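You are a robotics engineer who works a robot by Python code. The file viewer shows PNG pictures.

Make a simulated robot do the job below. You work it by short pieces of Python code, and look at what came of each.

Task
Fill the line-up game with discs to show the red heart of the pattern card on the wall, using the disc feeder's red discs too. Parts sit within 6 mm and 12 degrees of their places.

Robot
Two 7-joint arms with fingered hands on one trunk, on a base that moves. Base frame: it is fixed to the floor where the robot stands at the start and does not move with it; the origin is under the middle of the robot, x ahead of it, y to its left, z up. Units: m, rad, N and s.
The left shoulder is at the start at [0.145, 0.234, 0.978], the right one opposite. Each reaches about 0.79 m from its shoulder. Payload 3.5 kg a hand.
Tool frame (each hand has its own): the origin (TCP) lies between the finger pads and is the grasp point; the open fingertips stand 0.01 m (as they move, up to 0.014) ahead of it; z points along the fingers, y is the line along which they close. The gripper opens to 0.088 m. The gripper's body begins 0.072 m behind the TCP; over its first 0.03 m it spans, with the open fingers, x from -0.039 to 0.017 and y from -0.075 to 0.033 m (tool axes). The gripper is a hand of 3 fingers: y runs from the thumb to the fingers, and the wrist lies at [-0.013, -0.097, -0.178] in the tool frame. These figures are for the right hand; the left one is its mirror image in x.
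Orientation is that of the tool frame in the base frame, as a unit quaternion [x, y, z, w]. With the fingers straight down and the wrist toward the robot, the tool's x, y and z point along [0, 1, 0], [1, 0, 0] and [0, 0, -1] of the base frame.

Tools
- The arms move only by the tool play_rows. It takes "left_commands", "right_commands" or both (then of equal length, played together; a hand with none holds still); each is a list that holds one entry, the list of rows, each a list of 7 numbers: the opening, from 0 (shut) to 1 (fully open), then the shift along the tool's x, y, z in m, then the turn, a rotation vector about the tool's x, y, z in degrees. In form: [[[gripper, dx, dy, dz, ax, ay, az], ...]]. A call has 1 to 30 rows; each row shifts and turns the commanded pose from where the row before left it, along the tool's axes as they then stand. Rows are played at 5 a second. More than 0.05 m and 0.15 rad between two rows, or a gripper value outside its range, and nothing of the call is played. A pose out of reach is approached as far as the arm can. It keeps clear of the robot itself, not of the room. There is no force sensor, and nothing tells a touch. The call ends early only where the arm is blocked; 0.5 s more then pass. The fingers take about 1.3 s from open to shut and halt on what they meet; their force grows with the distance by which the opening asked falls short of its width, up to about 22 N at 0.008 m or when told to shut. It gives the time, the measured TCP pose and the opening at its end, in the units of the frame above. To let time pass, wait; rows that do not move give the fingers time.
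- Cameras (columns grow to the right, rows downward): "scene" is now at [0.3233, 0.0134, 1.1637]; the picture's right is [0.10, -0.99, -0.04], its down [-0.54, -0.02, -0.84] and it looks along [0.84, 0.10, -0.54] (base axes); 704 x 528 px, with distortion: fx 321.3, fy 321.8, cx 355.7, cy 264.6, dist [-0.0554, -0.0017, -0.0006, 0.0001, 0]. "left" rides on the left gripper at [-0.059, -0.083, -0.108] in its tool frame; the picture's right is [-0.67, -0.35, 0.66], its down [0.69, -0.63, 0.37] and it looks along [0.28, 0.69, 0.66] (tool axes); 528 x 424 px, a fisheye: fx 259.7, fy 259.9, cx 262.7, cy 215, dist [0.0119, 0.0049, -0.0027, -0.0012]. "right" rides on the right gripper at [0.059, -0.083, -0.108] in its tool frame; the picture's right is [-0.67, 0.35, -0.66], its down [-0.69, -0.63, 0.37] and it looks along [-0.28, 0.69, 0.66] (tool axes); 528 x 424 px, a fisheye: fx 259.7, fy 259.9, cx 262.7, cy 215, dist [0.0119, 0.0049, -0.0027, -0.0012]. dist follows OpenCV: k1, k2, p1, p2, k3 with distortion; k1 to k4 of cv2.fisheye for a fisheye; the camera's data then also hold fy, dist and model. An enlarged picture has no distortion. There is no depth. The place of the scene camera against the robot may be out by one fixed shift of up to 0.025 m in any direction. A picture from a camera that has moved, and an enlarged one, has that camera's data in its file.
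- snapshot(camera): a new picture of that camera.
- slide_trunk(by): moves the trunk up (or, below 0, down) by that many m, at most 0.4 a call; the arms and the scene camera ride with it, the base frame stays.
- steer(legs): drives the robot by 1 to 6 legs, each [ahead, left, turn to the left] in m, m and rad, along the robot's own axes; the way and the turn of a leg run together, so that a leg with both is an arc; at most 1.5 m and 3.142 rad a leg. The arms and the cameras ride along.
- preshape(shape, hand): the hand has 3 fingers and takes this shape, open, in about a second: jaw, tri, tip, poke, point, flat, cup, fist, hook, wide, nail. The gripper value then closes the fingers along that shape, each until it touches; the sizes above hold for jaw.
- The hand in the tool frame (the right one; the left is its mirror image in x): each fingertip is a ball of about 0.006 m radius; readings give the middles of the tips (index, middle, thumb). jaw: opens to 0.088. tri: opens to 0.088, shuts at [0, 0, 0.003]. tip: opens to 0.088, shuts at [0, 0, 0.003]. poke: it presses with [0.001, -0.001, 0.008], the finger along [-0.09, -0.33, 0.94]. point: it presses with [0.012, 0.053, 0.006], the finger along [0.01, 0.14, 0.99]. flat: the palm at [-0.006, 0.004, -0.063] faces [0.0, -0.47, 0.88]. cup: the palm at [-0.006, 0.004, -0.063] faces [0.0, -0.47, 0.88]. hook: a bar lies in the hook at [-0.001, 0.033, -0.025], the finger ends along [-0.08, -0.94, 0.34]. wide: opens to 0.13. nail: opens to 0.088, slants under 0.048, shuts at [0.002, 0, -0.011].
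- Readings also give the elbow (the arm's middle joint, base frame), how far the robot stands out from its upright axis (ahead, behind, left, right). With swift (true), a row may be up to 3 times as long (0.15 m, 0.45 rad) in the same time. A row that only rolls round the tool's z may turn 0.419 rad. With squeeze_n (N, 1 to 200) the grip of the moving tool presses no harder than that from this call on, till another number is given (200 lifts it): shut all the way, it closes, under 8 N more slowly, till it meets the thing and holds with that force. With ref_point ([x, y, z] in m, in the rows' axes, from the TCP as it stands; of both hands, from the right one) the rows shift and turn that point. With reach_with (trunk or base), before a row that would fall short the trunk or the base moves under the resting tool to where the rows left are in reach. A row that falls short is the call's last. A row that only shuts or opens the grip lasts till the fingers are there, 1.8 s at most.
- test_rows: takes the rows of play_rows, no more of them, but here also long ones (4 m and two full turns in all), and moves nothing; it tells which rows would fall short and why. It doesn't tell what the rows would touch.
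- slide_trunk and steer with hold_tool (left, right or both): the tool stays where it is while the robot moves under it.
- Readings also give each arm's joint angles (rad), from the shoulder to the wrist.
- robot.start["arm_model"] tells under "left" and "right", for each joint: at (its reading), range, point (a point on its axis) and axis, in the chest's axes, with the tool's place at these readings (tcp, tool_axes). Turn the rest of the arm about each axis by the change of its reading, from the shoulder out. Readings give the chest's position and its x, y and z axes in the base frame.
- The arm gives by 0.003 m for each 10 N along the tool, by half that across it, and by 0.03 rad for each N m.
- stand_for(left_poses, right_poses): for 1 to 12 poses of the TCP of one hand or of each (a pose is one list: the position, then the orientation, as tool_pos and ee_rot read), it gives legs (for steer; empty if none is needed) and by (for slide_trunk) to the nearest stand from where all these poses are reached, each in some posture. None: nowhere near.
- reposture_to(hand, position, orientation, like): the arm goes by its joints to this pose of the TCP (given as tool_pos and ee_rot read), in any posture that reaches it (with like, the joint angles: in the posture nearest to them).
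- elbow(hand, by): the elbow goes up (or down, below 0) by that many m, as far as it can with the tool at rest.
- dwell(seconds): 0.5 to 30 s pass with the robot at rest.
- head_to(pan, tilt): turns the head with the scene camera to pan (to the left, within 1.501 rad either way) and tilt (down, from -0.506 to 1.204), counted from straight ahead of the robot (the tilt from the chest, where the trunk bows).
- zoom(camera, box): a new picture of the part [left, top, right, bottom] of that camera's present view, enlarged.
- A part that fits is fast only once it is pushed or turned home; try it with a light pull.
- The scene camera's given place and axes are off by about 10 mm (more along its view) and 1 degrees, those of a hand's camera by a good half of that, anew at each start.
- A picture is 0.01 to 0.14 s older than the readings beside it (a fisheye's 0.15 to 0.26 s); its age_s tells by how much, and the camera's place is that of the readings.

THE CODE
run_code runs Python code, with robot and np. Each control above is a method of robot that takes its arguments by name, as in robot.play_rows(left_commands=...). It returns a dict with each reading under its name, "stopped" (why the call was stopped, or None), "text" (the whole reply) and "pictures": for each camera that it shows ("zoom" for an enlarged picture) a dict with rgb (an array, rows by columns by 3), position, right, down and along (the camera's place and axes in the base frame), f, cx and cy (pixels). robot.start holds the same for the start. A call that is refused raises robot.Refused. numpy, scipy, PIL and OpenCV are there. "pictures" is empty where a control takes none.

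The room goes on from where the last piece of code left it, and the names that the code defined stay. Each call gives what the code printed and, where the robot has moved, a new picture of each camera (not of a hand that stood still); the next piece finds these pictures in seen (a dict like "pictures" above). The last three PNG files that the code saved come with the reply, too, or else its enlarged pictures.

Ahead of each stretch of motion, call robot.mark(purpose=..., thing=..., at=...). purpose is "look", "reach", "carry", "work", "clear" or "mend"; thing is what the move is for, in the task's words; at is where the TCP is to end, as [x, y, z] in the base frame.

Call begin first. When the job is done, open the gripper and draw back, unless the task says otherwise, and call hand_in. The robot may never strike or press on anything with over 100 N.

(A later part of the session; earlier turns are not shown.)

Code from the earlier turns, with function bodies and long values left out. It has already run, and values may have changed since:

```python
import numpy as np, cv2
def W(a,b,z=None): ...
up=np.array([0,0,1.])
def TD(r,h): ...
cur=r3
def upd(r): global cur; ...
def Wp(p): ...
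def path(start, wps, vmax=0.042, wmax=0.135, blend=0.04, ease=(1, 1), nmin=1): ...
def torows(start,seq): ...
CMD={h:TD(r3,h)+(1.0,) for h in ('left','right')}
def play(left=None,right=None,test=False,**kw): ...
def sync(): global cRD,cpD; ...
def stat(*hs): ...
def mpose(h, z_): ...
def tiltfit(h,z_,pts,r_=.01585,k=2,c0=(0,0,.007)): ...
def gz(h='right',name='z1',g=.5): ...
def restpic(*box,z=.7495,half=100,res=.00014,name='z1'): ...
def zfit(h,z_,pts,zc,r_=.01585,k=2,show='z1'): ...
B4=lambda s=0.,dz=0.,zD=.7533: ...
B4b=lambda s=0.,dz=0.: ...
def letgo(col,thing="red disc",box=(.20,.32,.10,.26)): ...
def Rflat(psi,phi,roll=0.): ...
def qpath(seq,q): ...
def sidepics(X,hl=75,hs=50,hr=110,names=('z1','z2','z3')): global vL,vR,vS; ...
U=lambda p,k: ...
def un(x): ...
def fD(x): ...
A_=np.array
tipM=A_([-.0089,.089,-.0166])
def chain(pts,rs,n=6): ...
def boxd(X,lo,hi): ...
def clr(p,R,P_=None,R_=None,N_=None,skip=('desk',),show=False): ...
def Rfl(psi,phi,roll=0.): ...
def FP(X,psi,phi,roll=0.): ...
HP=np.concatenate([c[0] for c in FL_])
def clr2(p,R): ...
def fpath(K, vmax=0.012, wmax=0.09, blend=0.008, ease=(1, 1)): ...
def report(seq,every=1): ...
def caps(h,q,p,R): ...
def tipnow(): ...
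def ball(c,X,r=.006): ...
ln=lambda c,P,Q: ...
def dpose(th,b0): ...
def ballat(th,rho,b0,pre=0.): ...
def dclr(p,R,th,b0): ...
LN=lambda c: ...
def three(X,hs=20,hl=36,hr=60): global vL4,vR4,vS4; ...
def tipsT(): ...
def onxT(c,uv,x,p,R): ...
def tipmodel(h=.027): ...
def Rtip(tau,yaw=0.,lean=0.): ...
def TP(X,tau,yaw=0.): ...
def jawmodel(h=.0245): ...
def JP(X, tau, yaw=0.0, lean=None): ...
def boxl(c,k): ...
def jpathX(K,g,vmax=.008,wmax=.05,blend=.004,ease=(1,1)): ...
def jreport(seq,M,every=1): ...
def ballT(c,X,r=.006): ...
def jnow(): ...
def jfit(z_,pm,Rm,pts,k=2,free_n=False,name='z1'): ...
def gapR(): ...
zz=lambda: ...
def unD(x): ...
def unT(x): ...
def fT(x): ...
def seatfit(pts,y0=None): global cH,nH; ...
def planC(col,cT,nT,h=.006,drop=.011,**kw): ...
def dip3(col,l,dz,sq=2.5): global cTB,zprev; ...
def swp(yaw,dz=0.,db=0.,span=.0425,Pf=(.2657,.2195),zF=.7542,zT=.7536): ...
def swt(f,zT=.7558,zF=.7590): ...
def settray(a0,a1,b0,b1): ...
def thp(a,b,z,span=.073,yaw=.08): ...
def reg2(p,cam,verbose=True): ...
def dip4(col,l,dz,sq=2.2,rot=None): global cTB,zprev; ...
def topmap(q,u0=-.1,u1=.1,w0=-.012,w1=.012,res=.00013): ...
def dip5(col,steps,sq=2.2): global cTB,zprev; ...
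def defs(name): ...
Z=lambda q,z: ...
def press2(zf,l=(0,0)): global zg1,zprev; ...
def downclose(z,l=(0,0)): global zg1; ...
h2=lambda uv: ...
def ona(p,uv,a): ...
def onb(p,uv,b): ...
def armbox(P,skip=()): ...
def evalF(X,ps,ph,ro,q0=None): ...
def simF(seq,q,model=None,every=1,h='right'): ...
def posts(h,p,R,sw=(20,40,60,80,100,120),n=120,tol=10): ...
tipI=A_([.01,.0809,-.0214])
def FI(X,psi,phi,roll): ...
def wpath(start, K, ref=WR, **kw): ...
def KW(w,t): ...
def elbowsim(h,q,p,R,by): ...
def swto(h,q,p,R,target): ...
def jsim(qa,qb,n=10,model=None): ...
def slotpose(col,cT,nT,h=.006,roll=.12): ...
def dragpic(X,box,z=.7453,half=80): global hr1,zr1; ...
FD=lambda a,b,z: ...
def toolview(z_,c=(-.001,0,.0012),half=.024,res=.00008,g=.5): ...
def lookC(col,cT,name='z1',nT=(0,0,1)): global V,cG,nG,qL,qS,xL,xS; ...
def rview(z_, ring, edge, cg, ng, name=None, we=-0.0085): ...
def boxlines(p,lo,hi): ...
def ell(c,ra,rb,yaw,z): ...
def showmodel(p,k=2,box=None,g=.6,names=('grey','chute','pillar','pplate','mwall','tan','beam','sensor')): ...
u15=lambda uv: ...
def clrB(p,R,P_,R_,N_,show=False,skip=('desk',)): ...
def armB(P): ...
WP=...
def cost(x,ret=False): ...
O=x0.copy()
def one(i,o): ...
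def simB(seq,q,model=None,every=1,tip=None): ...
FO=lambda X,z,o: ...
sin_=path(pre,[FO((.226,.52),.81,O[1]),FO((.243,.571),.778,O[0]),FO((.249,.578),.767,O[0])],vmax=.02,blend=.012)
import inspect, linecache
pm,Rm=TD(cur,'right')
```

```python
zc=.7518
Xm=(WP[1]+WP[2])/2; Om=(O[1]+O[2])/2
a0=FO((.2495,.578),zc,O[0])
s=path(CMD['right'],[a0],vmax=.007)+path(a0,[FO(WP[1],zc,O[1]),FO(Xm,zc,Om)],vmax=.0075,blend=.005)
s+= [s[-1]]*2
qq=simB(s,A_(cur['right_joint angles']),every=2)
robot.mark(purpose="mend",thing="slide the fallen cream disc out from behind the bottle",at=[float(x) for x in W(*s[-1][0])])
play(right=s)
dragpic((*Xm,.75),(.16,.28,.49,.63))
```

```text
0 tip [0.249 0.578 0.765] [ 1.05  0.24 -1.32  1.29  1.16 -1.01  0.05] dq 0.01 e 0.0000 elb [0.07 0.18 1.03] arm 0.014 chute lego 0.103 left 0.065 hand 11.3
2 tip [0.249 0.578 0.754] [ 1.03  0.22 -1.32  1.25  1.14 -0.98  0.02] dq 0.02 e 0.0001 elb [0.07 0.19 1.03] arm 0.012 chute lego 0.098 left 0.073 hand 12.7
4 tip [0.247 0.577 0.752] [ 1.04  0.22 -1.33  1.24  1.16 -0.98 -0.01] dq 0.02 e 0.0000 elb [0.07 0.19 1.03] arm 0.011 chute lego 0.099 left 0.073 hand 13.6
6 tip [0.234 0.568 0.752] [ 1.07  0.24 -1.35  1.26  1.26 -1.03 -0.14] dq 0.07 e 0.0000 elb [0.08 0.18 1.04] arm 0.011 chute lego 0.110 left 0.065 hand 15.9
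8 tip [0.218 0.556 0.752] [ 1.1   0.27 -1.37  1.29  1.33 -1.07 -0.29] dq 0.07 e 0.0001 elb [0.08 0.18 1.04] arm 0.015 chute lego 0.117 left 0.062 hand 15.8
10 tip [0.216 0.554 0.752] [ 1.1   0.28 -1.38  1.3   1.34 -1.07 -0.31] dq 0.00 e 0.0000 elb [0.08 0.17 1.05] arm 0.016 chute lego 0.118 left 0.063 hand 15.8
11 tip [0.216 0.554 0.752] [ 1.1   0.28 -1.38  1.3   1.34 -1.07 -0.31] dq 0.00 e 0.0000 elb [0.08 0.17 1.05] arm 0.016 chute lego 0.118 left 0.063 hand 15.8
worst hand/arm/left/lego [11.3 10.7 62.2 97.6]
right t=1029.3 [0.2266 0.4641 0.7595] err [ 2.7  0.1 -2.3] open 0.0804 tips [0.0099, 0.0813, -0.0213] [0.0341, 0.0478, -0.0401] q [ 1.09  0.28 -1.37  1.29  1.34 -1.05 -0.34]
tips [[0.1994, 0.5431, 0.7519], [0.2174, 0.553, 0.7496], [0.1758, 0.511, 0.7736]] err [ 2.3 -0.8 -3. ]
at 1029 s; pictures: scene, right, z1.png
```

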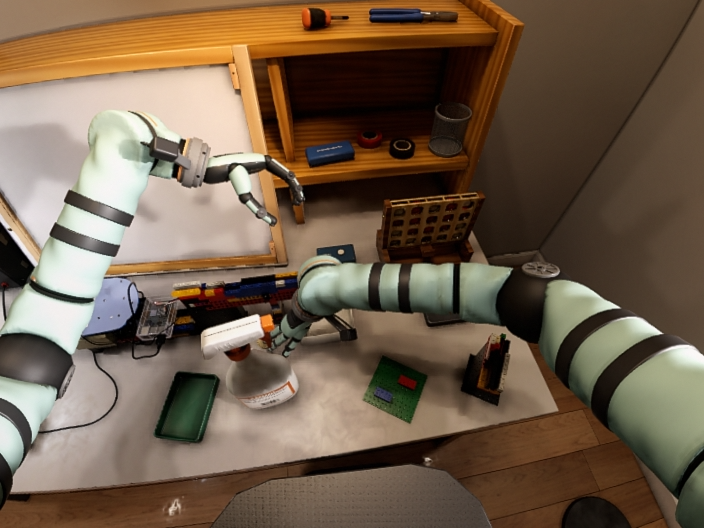

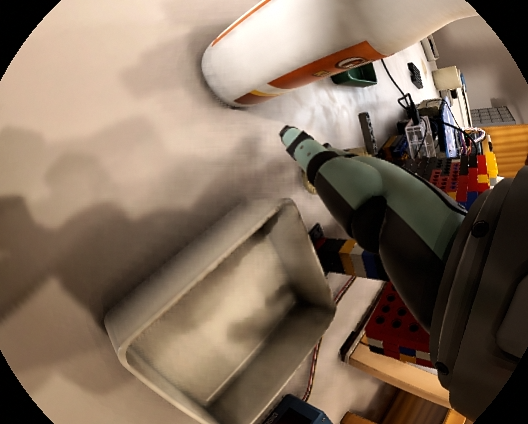

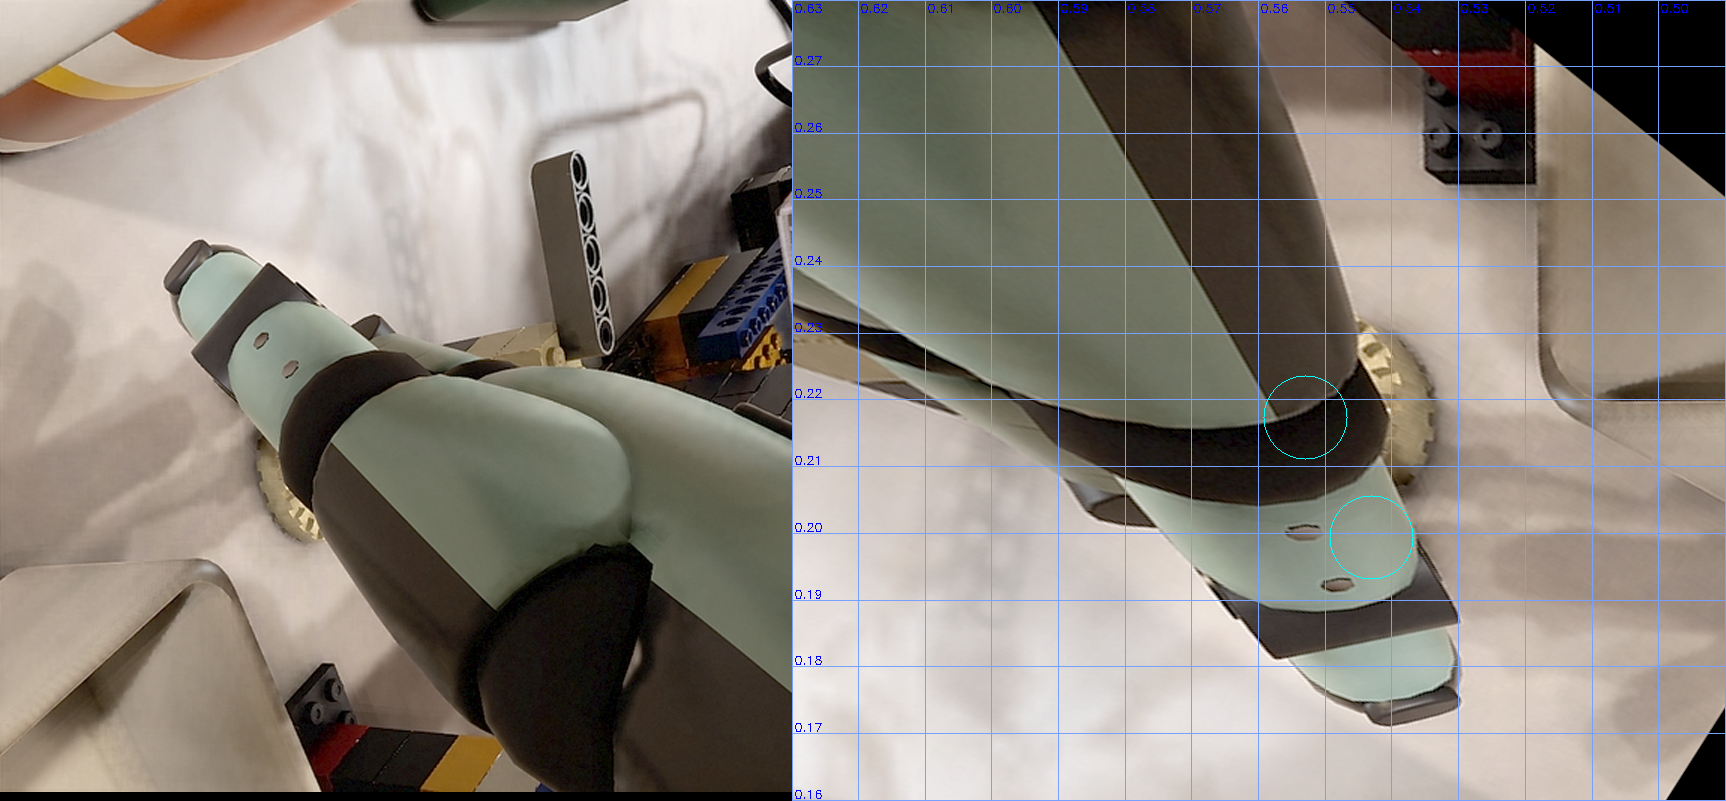

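```python
zs={2:.7515,3:.7512,4:.751,5:.7508,6:.7505}
s=path(CMD['right'],[FO(WP[i],zs[i],O[i]) for i in (2,3,4,5,6)],vmax=.0078,blend=.005); s+=[s[-1]]*2
qq=simB(s,A_(cur['right_joint angles']),every=4)
robot.mark(purpose="mend",thing="slide the fallen cream disc out from behind the bottle",at=[float(x) for x in W(*s[-1][0])])
play(right=s)
dragpic((*WP[6],.75),(.11,.23,.38,.54))
```

```text
0 tip [0.211 0.551 0.752] [ 1.1   0.29 -1.38  1.31  1.35 -1.08 -0.35] dq 0.02 e 0.0001 elb [0.08 0.17 1.05] arm 0.017 chute lego 0.118 left 0.063 hand 16.1
4 tip [0.183 0.52  0.751] [ 1.09  0.38 -1.41  1.44  1.38 -1.09 -0.52] dq 0.03 e 0.0001 elb [0.08 0.14 1.05] arm 0.041 chute lego 0.123 left 0.081 hand 13.4
8 tip [0.174 0.496 0.751] [ 1.04  0.48 -1.4   1.53  1.38 -1.07 -0.46] dq 0.02 e 0.0001 elb [0.07 0.11 1.05] arm 0.065 chute lego 0.111 left 0.107 hand 15.5
12 tip [0.171 0.47  0.751] [ 1.    0.56 -1.38  1.6   1.39 -1.05 -0.4 ] dq 0.02 e 0.0001 elb [0.06 0.09 1.05] arm 0.082 grey lego 0.100 left 0.130 hand 15.4
16 tip [0.17  0.442 0.751] [ 0.98  0.64 -1.37  1.63  1.45 -1.04 -0.38] dq 0.02 e 0.0001 elb [0.05 0.06 1.05] arm 0.087 grey lego 0.090 left 0.148 hand 15.1
19 tip [0.17 0.44 0.75] [ 0.97  0.65 -1.37  1.63  1.46 -1.04 -0.38] dq 0.00 e 0.0000 elb [0.05 0.06 1.05] arm 0.088 grey lego 0.088 left 0.150 hand 15.1
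worst hand/arm/left/lego [13.1 17.1 63.3 87.8]
right t=1033.4 [0.1756 0.3463 0.755 ] err [-0.5 -3.1 -1.1] open 0.0804 tips [0.0099, 0.0813, -0.0213] [0.0341, 0.0478, -0.0401] q [ 0.96  0.65 -1.36  1.62  1.47 -1.02 -0.42]
tips [[0.1518, 0.4272, 0.7543], [0.17, 0.4364, 0.7505], [0.1302, 0.3948, 0.7776]] err [ 0.7 -3.1 -1.6]
at 1033 s; pictures: scene, right, z1.png
```

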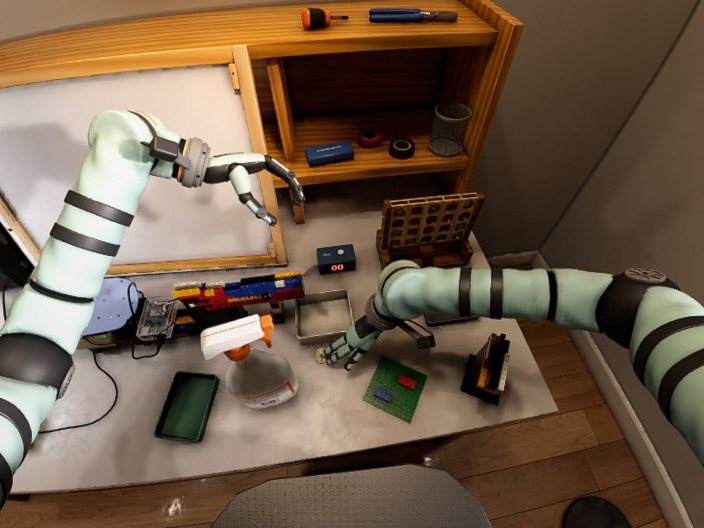

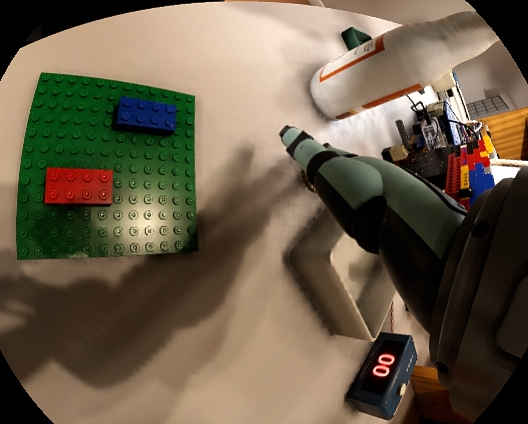

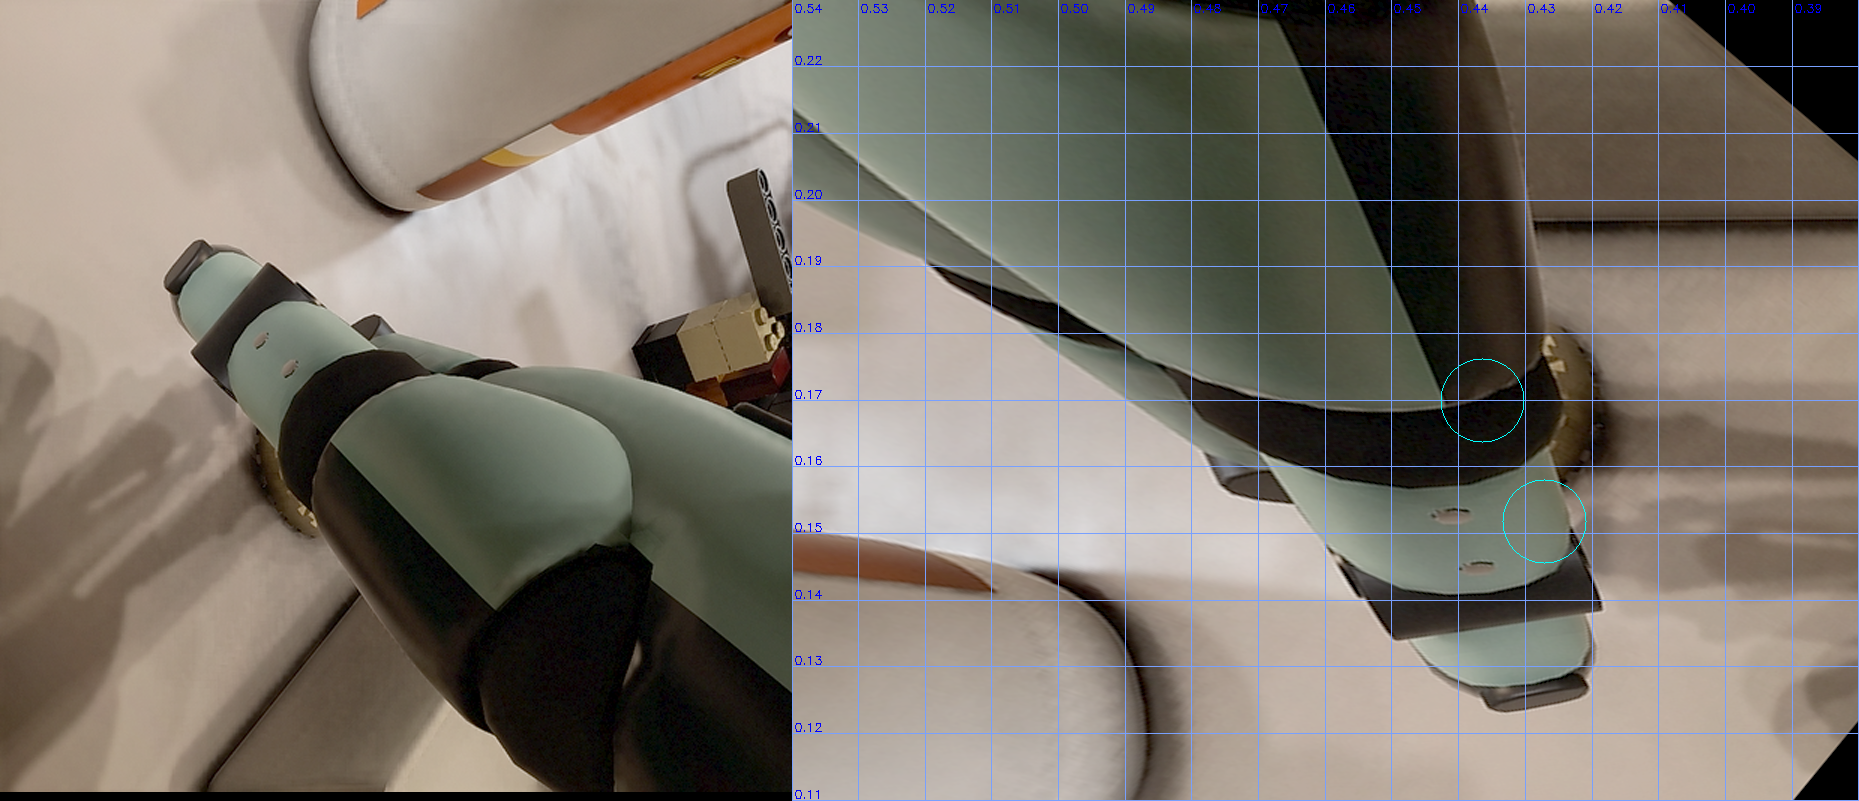

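```python
zs={7:.7497,8:.7492,9:.7488,10:.7488}
s=path(CMD['right'],[FO(WP[i],zs[i],O[i]) for i in (7,8,9,10)],vmax=.0078,blend=.008); s+=[s[-1]]*2
qq=simB(s,A_(cur['right_joint angles']),every=4)
robot.mark(purpose="mend",thing="slide the fallen cream disc to free desk",at=[float(x) for x in W(*s[-1][0])])
play(right=s)
dragpic((*WP[10],.75),(.18,.30,.23,.39))
```

```text
0 tip [0.17  0.438 0.75 ] [ 0.97  0.65 -1.36  1.63  1.47 -1.04 -0.38] dq 0.04 e 0.0001 elb [0.05 0.06 1.05] arm 0.089 grey lego 0.086 left 0.151 hand 15.1
4 tip [0.17  0.408 0.75 ] [ 0.97  0.71 -1.36  1.63  1.57 -1.07 -0.41] dq 0.03 e 0.0001 elb [0.04 0.04 1.06] arm 0.101 grey lego 0.070 left 0.165 hand 14.6
8 tip [0.173 0.378 0.749] [ 0.97  0.77 -1.36  1.61  1.68 -1.1  -0.47] dq 0.03 e 0.0001 elb [0.04 0.03 1.07] arm 0.118 grey lego 0.055 left 0.180 hand 14.2
12 tip [0.18  0.348 0.749] [ 0.97  0.81 -1.35  1.56  1.79 -1.14 -0.53] dq 0.03 e 0.0001 elb [0.04 0.02 1.08] arm 0.133 frame lego 0.041 left 0.197 hand 13.9
16 tip [0.198 0.322 0.749] [ 0.98  0.82 -1.33  1.47  1.89 -1.18 -0.61] dq 0.03 e 0.0002 elb [0.04 0.02 1.08] arm 0.112 frame lego 0.032 left 0.214 hand 13.6
20 tip [0.224 0.302 0.749] [ 0.98  0.81 -1.29  1.34  1.97 -1.21 -0.69] dq 0.03 e 0.0001 elb [0.04 0.02 1.08] arm 0.090 frame lego 0.033 left 0.231 hand 13.5
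24 tip [0.24  0.292 0.749] [ 0.98  0.79 -1.27  1.26  2.01 -1.23 -0.74] dq 0.00 e 0.0000 elb [0.04 0.03 1.08] arm 0.077 frame lego 0.038 left 0.241 hand 13.5
25 tip [0.24  0.292 0.749] [ 0.98  0.79 -1.27  1.26  2.01 -1.23 -0.74] dq 0.00 e 0.0000 elb [0.04 0.03 1.08] arm 0.077 frame lego 0.038 left 0.241 hand 13.5
worst hand/arm/left/lego [ 13.5  76.8 151.1  31.1]
right t=1038.9 [0.2329 0.201  0.7585] err [ 2.4 -1.   0.3] open 0.0804 tips [0.0099, 0.0813, -0.0213] [0.0341, 0.0478, -0.0401] q [ 0.98  0.78 -1.25  1.23  2.03 -1.25 -0.78]
tips [[0.2242, 0.2845, 0.758], [0.2424, 0.2901, 0.7498], [0.203, 0.2572, 0.7875]] err [ 3.3 -1.6 -0.5]
at 1039 s; pictures: scene, right, z1.png
```

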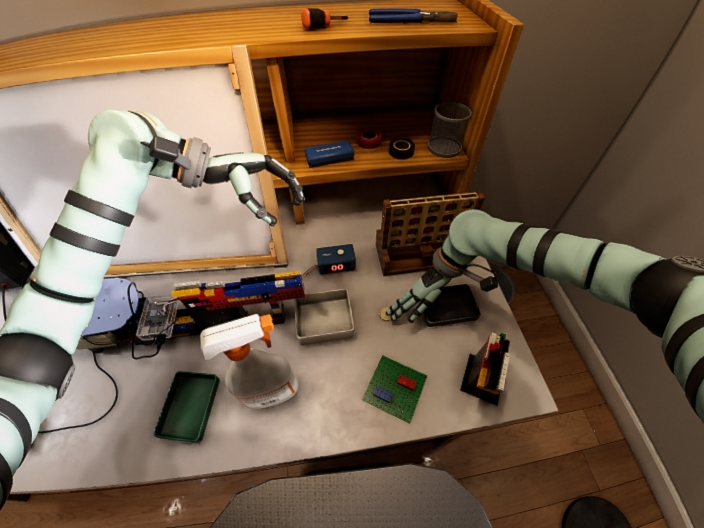

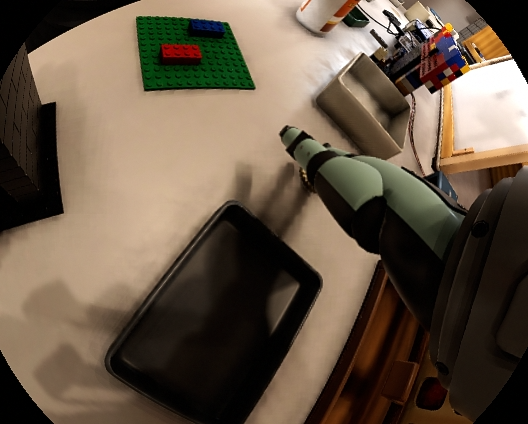

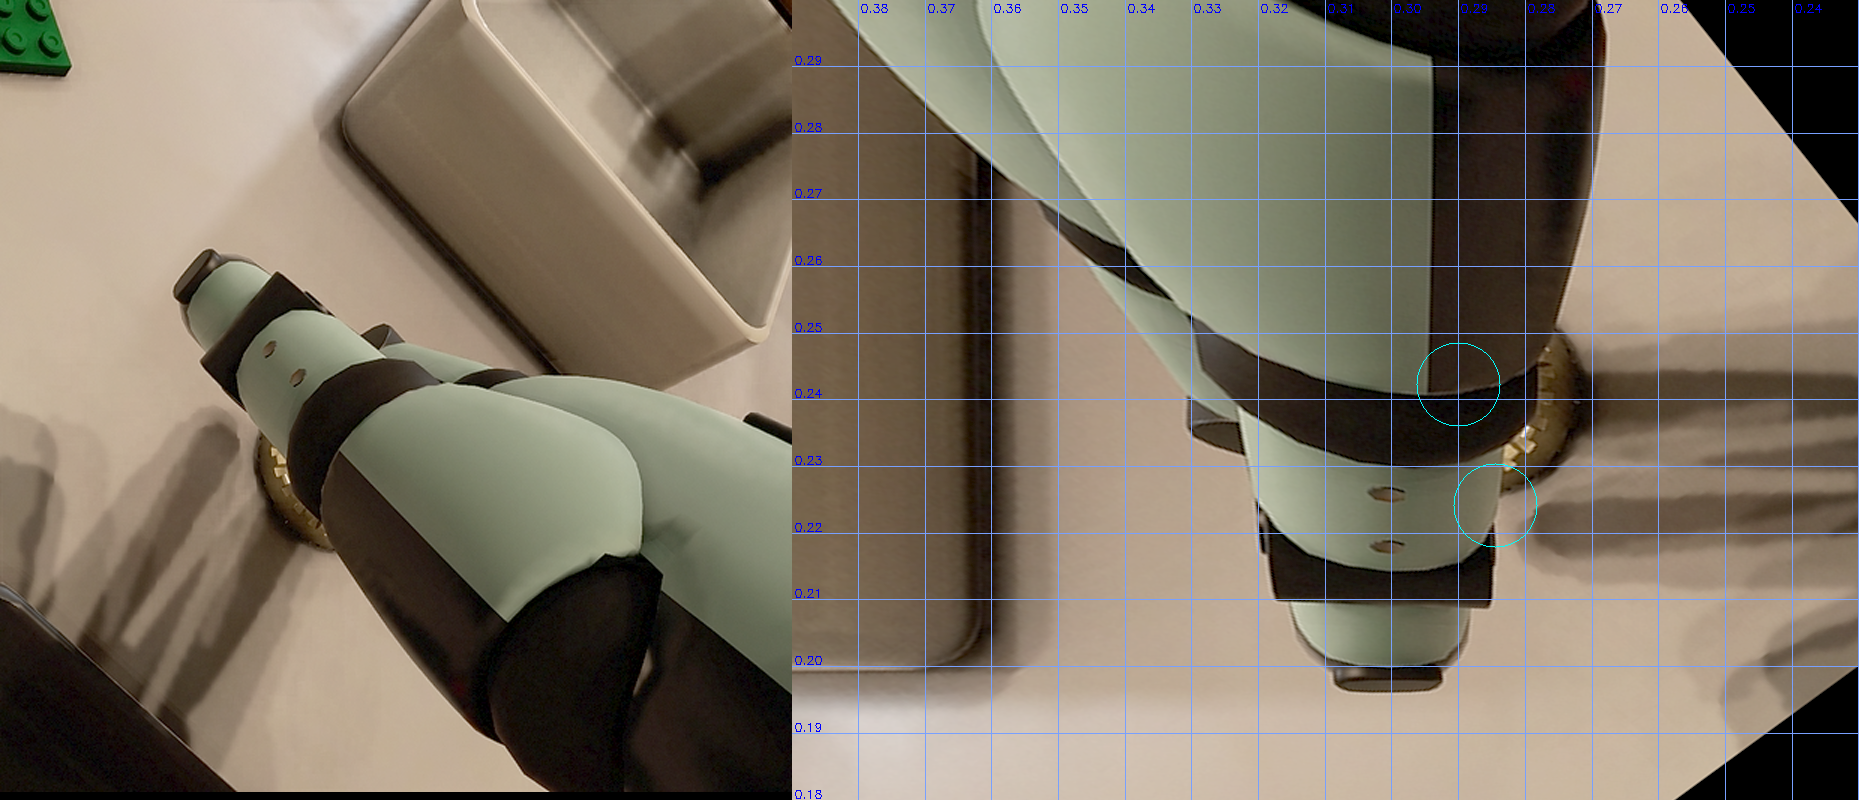

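```python
ks=sorted([k for k in linecache.cache if k.startswith('code')],key=lambda s:int(s[4:]) if s[4:].isdigit() else 0)
RG=Rtip(0,0,0); cA=A_([.2415,.2935,0]); pg=cA-RG@A_([-.001,0,0])+A_([-.002,.0015,0])
p,R,g=CMD['right']; s3=[(p+up*.004,R,1.)]+path((p+up*.004,R,1.),[(p+up*.026,R,1.),(Z(pg,.792),RG,1.)],vmax=.02,wmax=.14,blend=.012); torows(CMD['right'],s3)
sync(); q=simB(s3,cur['right_joint angles'],every=2); print(len(s3))
for s_ in s3[::2]: clr(s_[0],s_[1],show=True)
print(min((s_[0]+HP@s_[1].T)[:,2].min() for s_ in s3[1:]))
```

```text
0 tip [0.24  0.292 0.753] [ 0.98  0.8  -1.26  1.27  2.01 -1.24 -0.73] dq 0.05 e 0.0002 elb [0.04 0.02 1.08] arm 0.078 frame lego 0.040 left 0.240 hand 17.5
2 tip [0.24  0.295 0.772] [ 1.    0.83 -1.26  1.33  2.03 -1.25 -0.69] dq 0.04 e 0.0000 elb [0.04 0.02 1.09] arm 0.083 frame lego 0.052 left 0.234 hand 36.9
4 tip [0.243 0.328 0.788] [ 0.98  0.81 -1.22  1.37  2.02 -1.19 -0.72] dq 0.04 e 0.0000 elb [0.04 0.02 1.08] arm 0.086 frame lego 0.057 left 0.219 hand 36.7
6 tip [0.246 0.364 0.801] [ 0.94  0.78 -1.17  1.39  2.02 -1.1  -0.78] dq 0.04 e 0.0000 elb [0.04 0.03 1.07] arm 0.089 frame lego 0.065 left 0.202 hand 14.8
8 tip [0.247 0.384 0.809] [ 0.92  0.75 -1.14  1.39  2.01 -1.06 -0.81] dq 0.01 e 0.0001 elb [0.04 0.03 1.06] arm 0.091 postL lego 0.071 left 0.192 hand 21.3
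worst hand/arm/left/lego [ 14.8  77.8 191.9  40.1]
9
    desk 17.5(middle), tleft 39.8(thumb), tnear 39.9(thumb), tfar 55.5(middle), lego 58.0(cam)
    desk 36.9(middle), tnear 56.2(thumb), tleft 56.2(thumb), grey 69.1(middle), tfar 69.2(middle)
    grey 36.7(middle), desk 52.0(middle), lego 73.3(cam), tleft 81.6(thumb), tnear 81.9(thumb)
    grey 14.8(middle), desk 64.5(middle), lego 75.5(cam), chute 93.4(middle), frame 95.0(wrist)
    grey 21.3(middle), desk 71.7(middle), chute 71.8(middle), lego 78.7(cam), frame 96.7(wrist)
0.7583248551155707
at 1039 s; pictures: none, as the robot has not moved
```

```python
s3=[(p+up*.004,R,1.)]+path((p+up*.004,R,1.),[(p+up*.028,R,1.),(Z(pg,.80),RG,1.)],vmax=.02,wmax=.14,blend=.012); torows(CMD['right'],s3); q=simB(s3,cur['right_joint angles'],every=0)
robot.mark(purpose="reach", thing="cream disc on the desk", at=Wp(Z(pg,.749)))
play(right=s3)
upd(robot.preshape(shape='jaw',hand='right')); stat('right')
s4=path(CMD['right'],[(Z(pg,.7585),RG,.41)],vmax=.012); s4=[(p_,R_,.41) for p_,R_,_ in s4]+[s4[-1]]*2
play(right=s4,squeeze_n=12); zg0=gz(); restpic(.195,.285,.245,.34,name='z2')
```

```text
worst hand/arm/left/lego [ 17.5  77.8 188.1  40.1]
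right t=1041.1 [0.2399 0.2934 0.7981] err [ 1.4 -1.6 -1.9] open 0.0804 tips [0.0099, 0.0813, -0.0213] [0.0341, 0.0478, -0.0401] q [ 0.93  0.75 -1.13  1.4   2.   -1.08 -0.79]
right t=1042.0 [0.24   0.2932 0.798 ] err [ 1.5 -1.8 -2. ] open 0.0818 tips [0.0054, 0.0514, 0.001] [0.0106, -0.0426, 0.0042] q [ 0.93  0.75 -1.13  1.4   2.   -1.08 -0.79]
right t=1044.0 [0.2392 0.2919 0.7556] err [ 0.7 -3.1 -2.9] open 0.0356 tips [0.0045, 0.0224, 0.0023] [-0.0001, -0.024, 0.0024] q [ 0.89  0.69 -1.14  1.28  2.   -1.04 -0.9 ]
(array([ 2.3, -3.2, -2.8]), array([-0.0082, -0.0002,  0.0025])) [[0.0045, 0.0224, 0.0023], [-0.0091, 0.0235, 0.0036], [-0.0001, -0.024, 0.0024]]
pose err [ 2.3 -3.2 -2.8]
at 1044 s; pictures: scene, right, z1.png, z2.png
```

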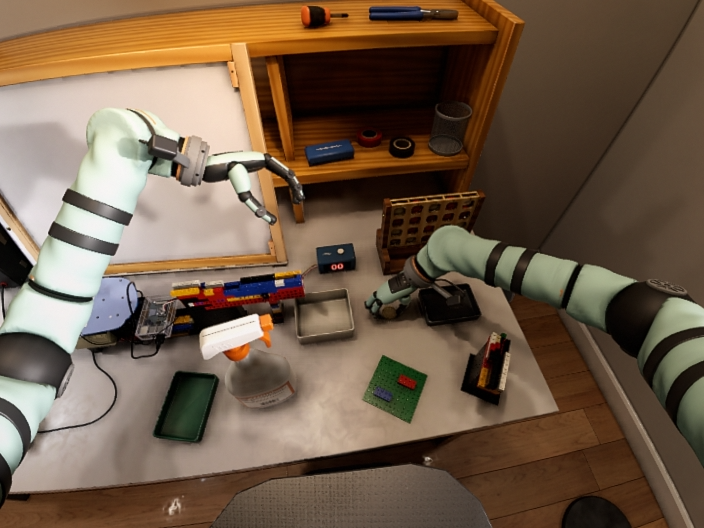

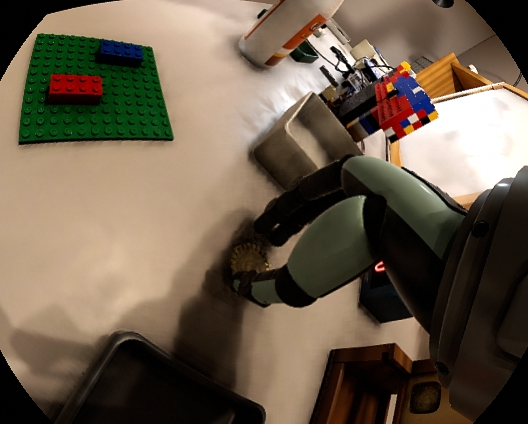

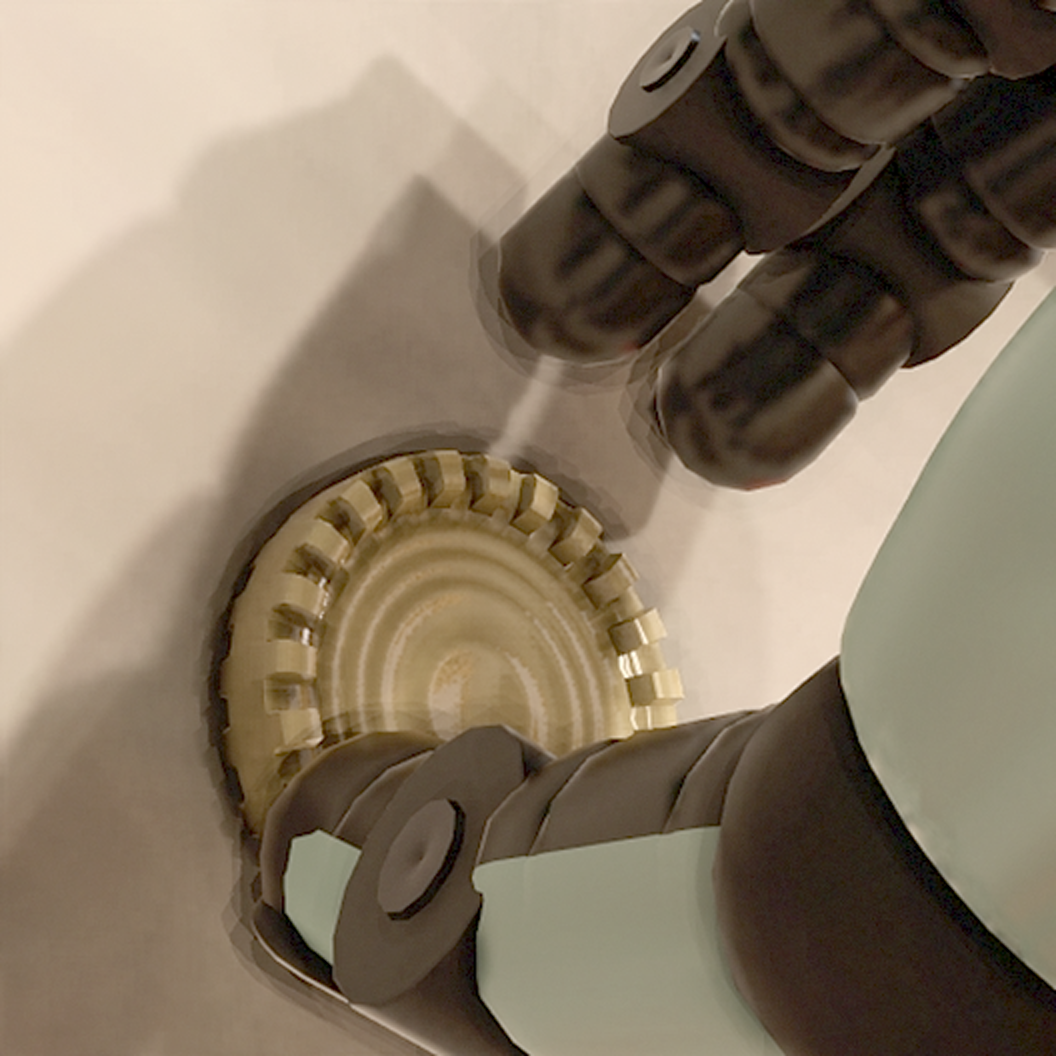

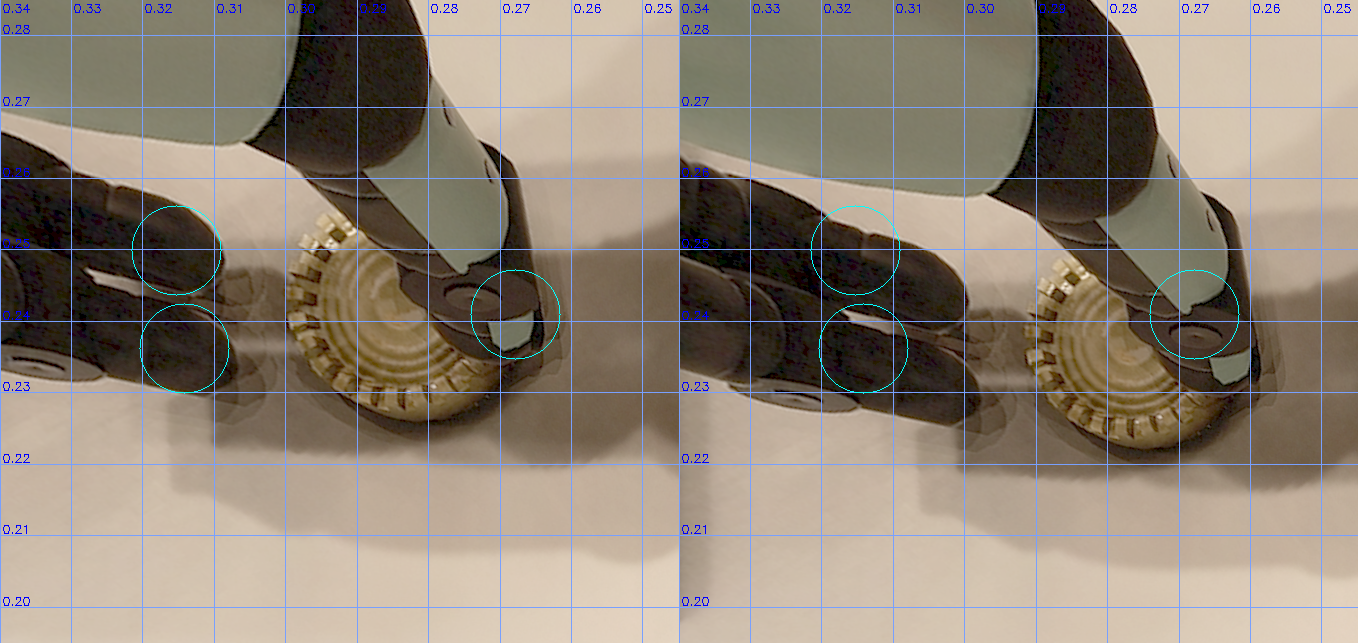

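```python
pts=[(273,735),(266,690),(270,645),(277,598),(297,548),(320,517),(345,490),(385,463),(440,451),(490,455),(545,478),(595,513),(632,560),(660,615),(680,680),(677,720)]
cT,nT=tiltfit('right',zg0,pts,c0=(0,0,.014)); cT2=zfit('right',zg0,pts,.7432); print(mpose('right',zg0)[0])
```

```text
level fit [-3.27 -6.93  9.97] rms 1.87 desk [0.2424 0.2849 0.7457]
fixed-depth fit [-4.81 -3.91 13.76] rms 2.20 desk [0.2448 0.2878 0.7419]
[0.24   0.2918 0.7557]
at 1044 s; pictures: z1.png
```

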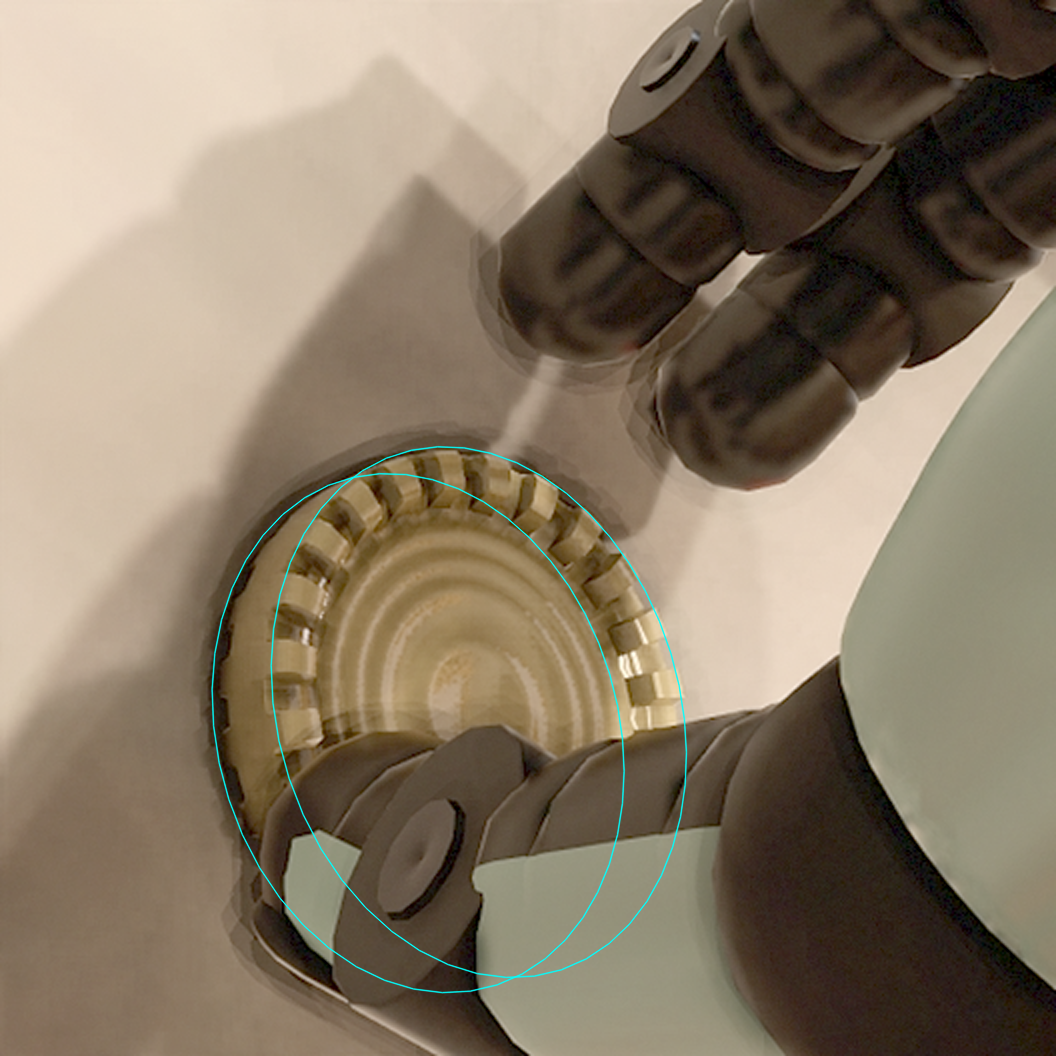

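```python
p,R,g=CMD['right']; pg=p+A_([.0042,-.0040,0])
play(right=[(Z(p+A_([.003,-.0035,0]),.7582),R,g),(Z(pg,.7565),R,g),(Z(pg,.754),R,g),(Z(pg,.7526),R,g),(Z(pg,.7524),R,g),(Z(pg,.7524),R,g)],squeeze_n=2); zg0=gz(); print(mpose('right',zg0)[0])
```

```text
right t=1045.4 [0.2429 0.289  0.7491] err [ 0.2 -2.  -3.3] open 0.0366 tips [0.0052, 0.0236, 0.0033] [0.0002, -0.0246, 0.0029] q [ 0.88  0.67 -1.13  1.23  2.02 -1.05 -0.94]
(array([ 1.8, -2.2, -3.9]), array([-0.0072, -0.0006,  0.0014])) [[0.0052, 0.0236, 0.0033], [-0.0091, 0.0235, 0.0036], [0.0002, -0.0246, 0.0029]]
[0.2437 0.2889 0.7488]
at 1045 s; pictures: scene, right, z1.png
```

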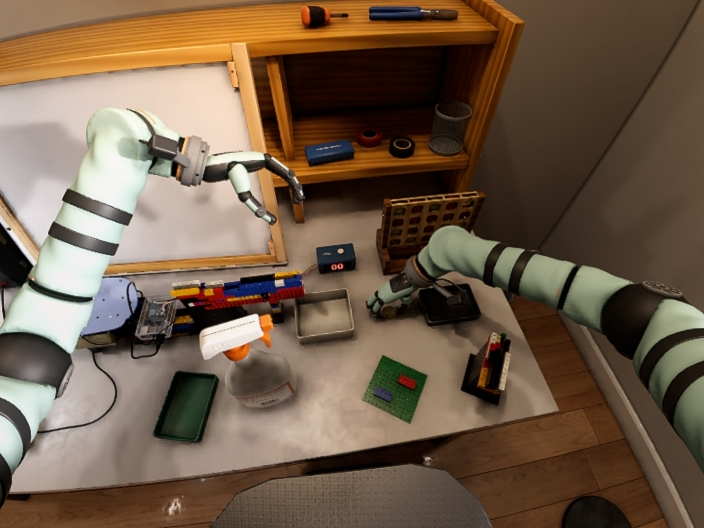

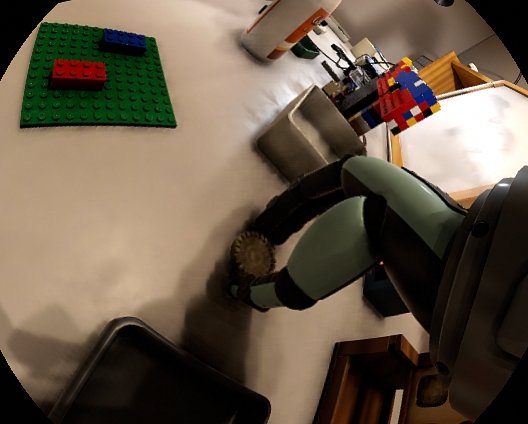

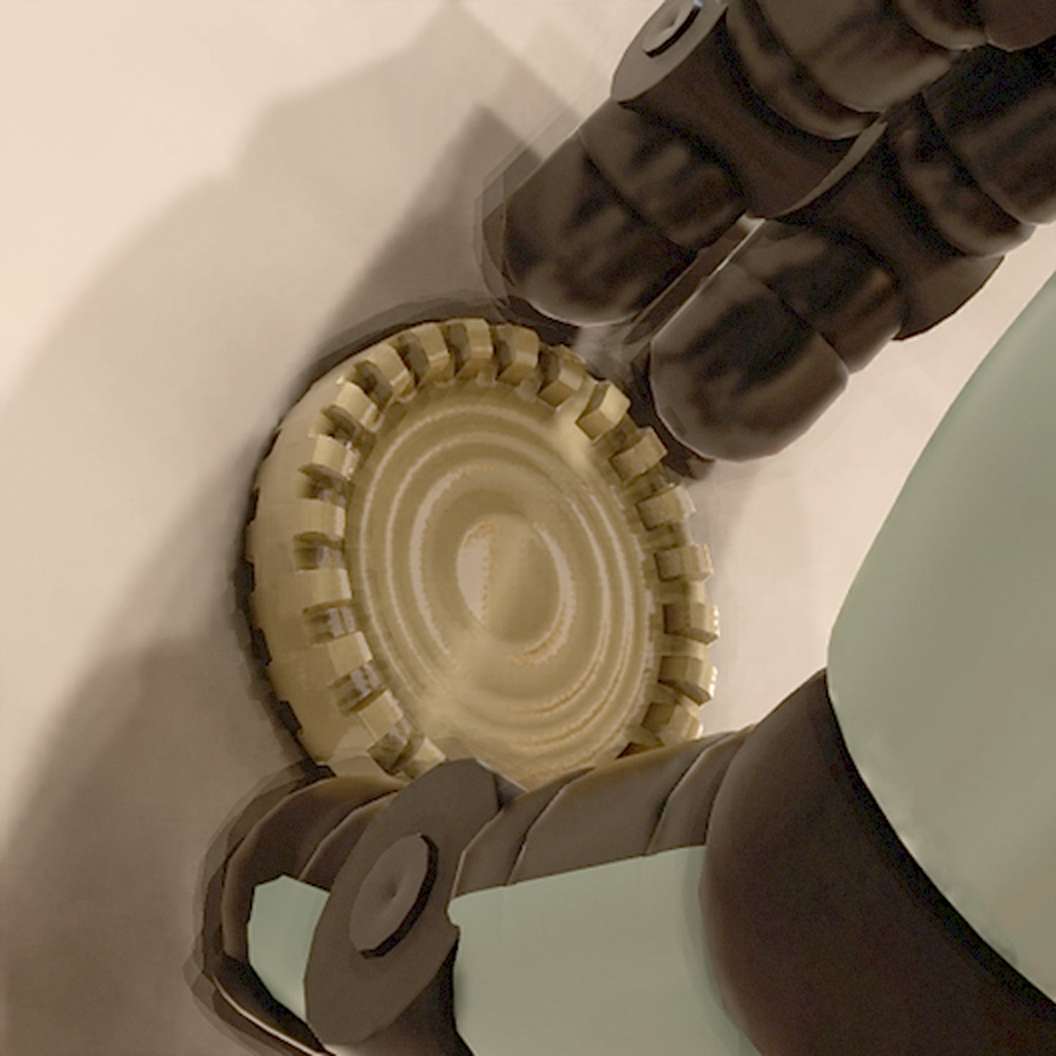

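```python
pts=[(298,575),(296,510),(312,440),(335,398),(365,360),(415,329),(470,318),(520,326),(570,349),(620,390),(660,437),(692,500),(710,560),(719,625),(716,685),(698,730),(310,635),(335,685),(362,725)]
cT,nT=tiltfit('right',zg0,pts,c0=(0,0,.008)); cT2=zfit('right',zg0,pts,.7432)
```

```text
level fit [ 0.29 -1.62  5.59] rms 1.42 desk [0.2426 0.2874 0.7435]
fixed-depth fit [-0.3  -0.44  6.92] rms 1.77 desk [0.244  0.2884 0.7419]
at 1045 s; pictures: z1.png
```

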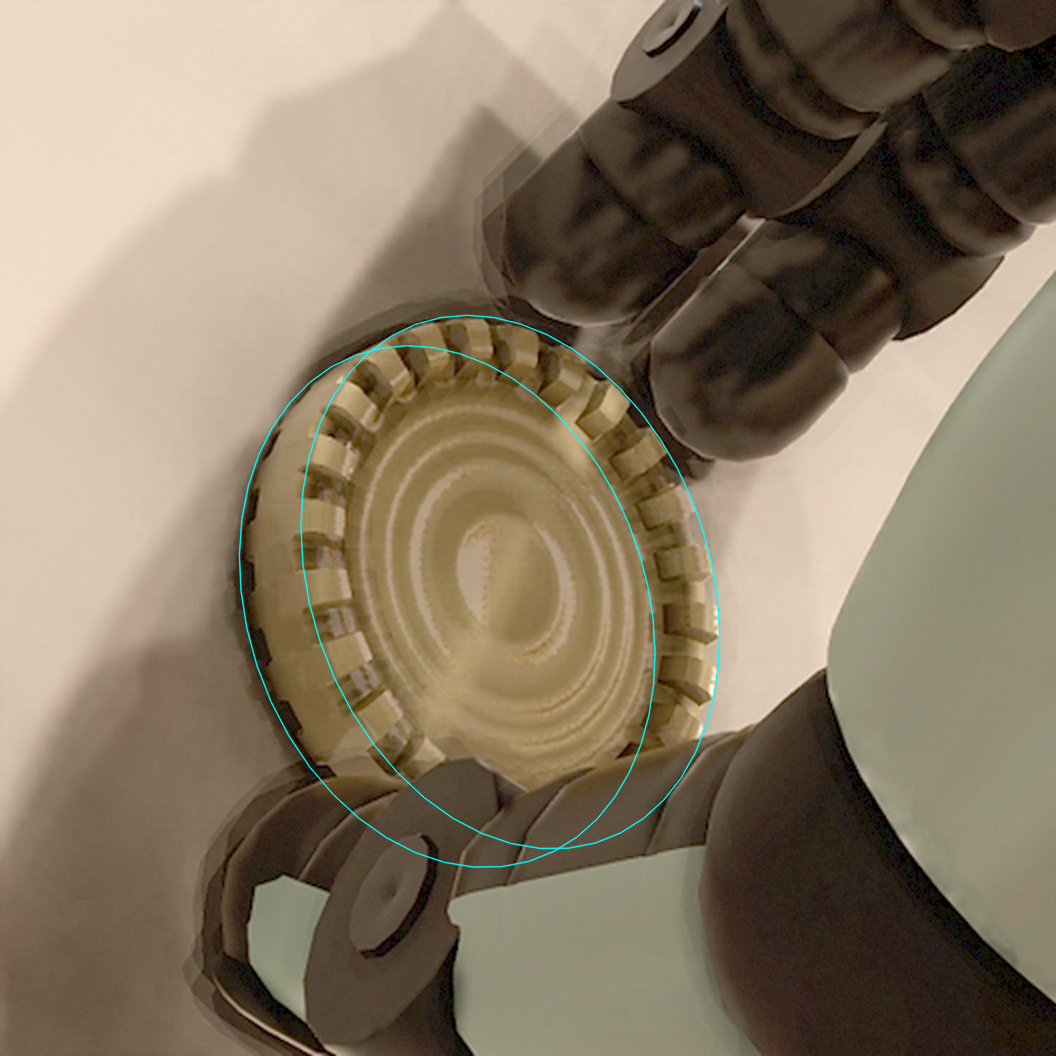

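```python
p,R,g=CMD['right']
play(right=[(p,R,0)]*5,squeeze_n=2); zg1=gz(); print(gapR())
```

```text
right t=1047.2 [0.243  0.2891 0.7495] err [ 0.3 -1.9 -2.9] open 0.0262 tips [0.0051, 0.0192, 0.0035] [0.0002, -0.0214, 0.0031] q [ 0.88  0.67 -1.13  1.23  2.02 -1.06 -0.94]
(array([ 1.9, -2.2, -3.5]), array([-0.0072, -0.0002,  0.0011])) [[0.0051, 0.0192, 0.0035], [-0.0088, 0.0188, 0.0052], [0.0002, -0.0214, 0.0031]]
0.0406
at 1047 s; pictures: scene, right, z1.png
```

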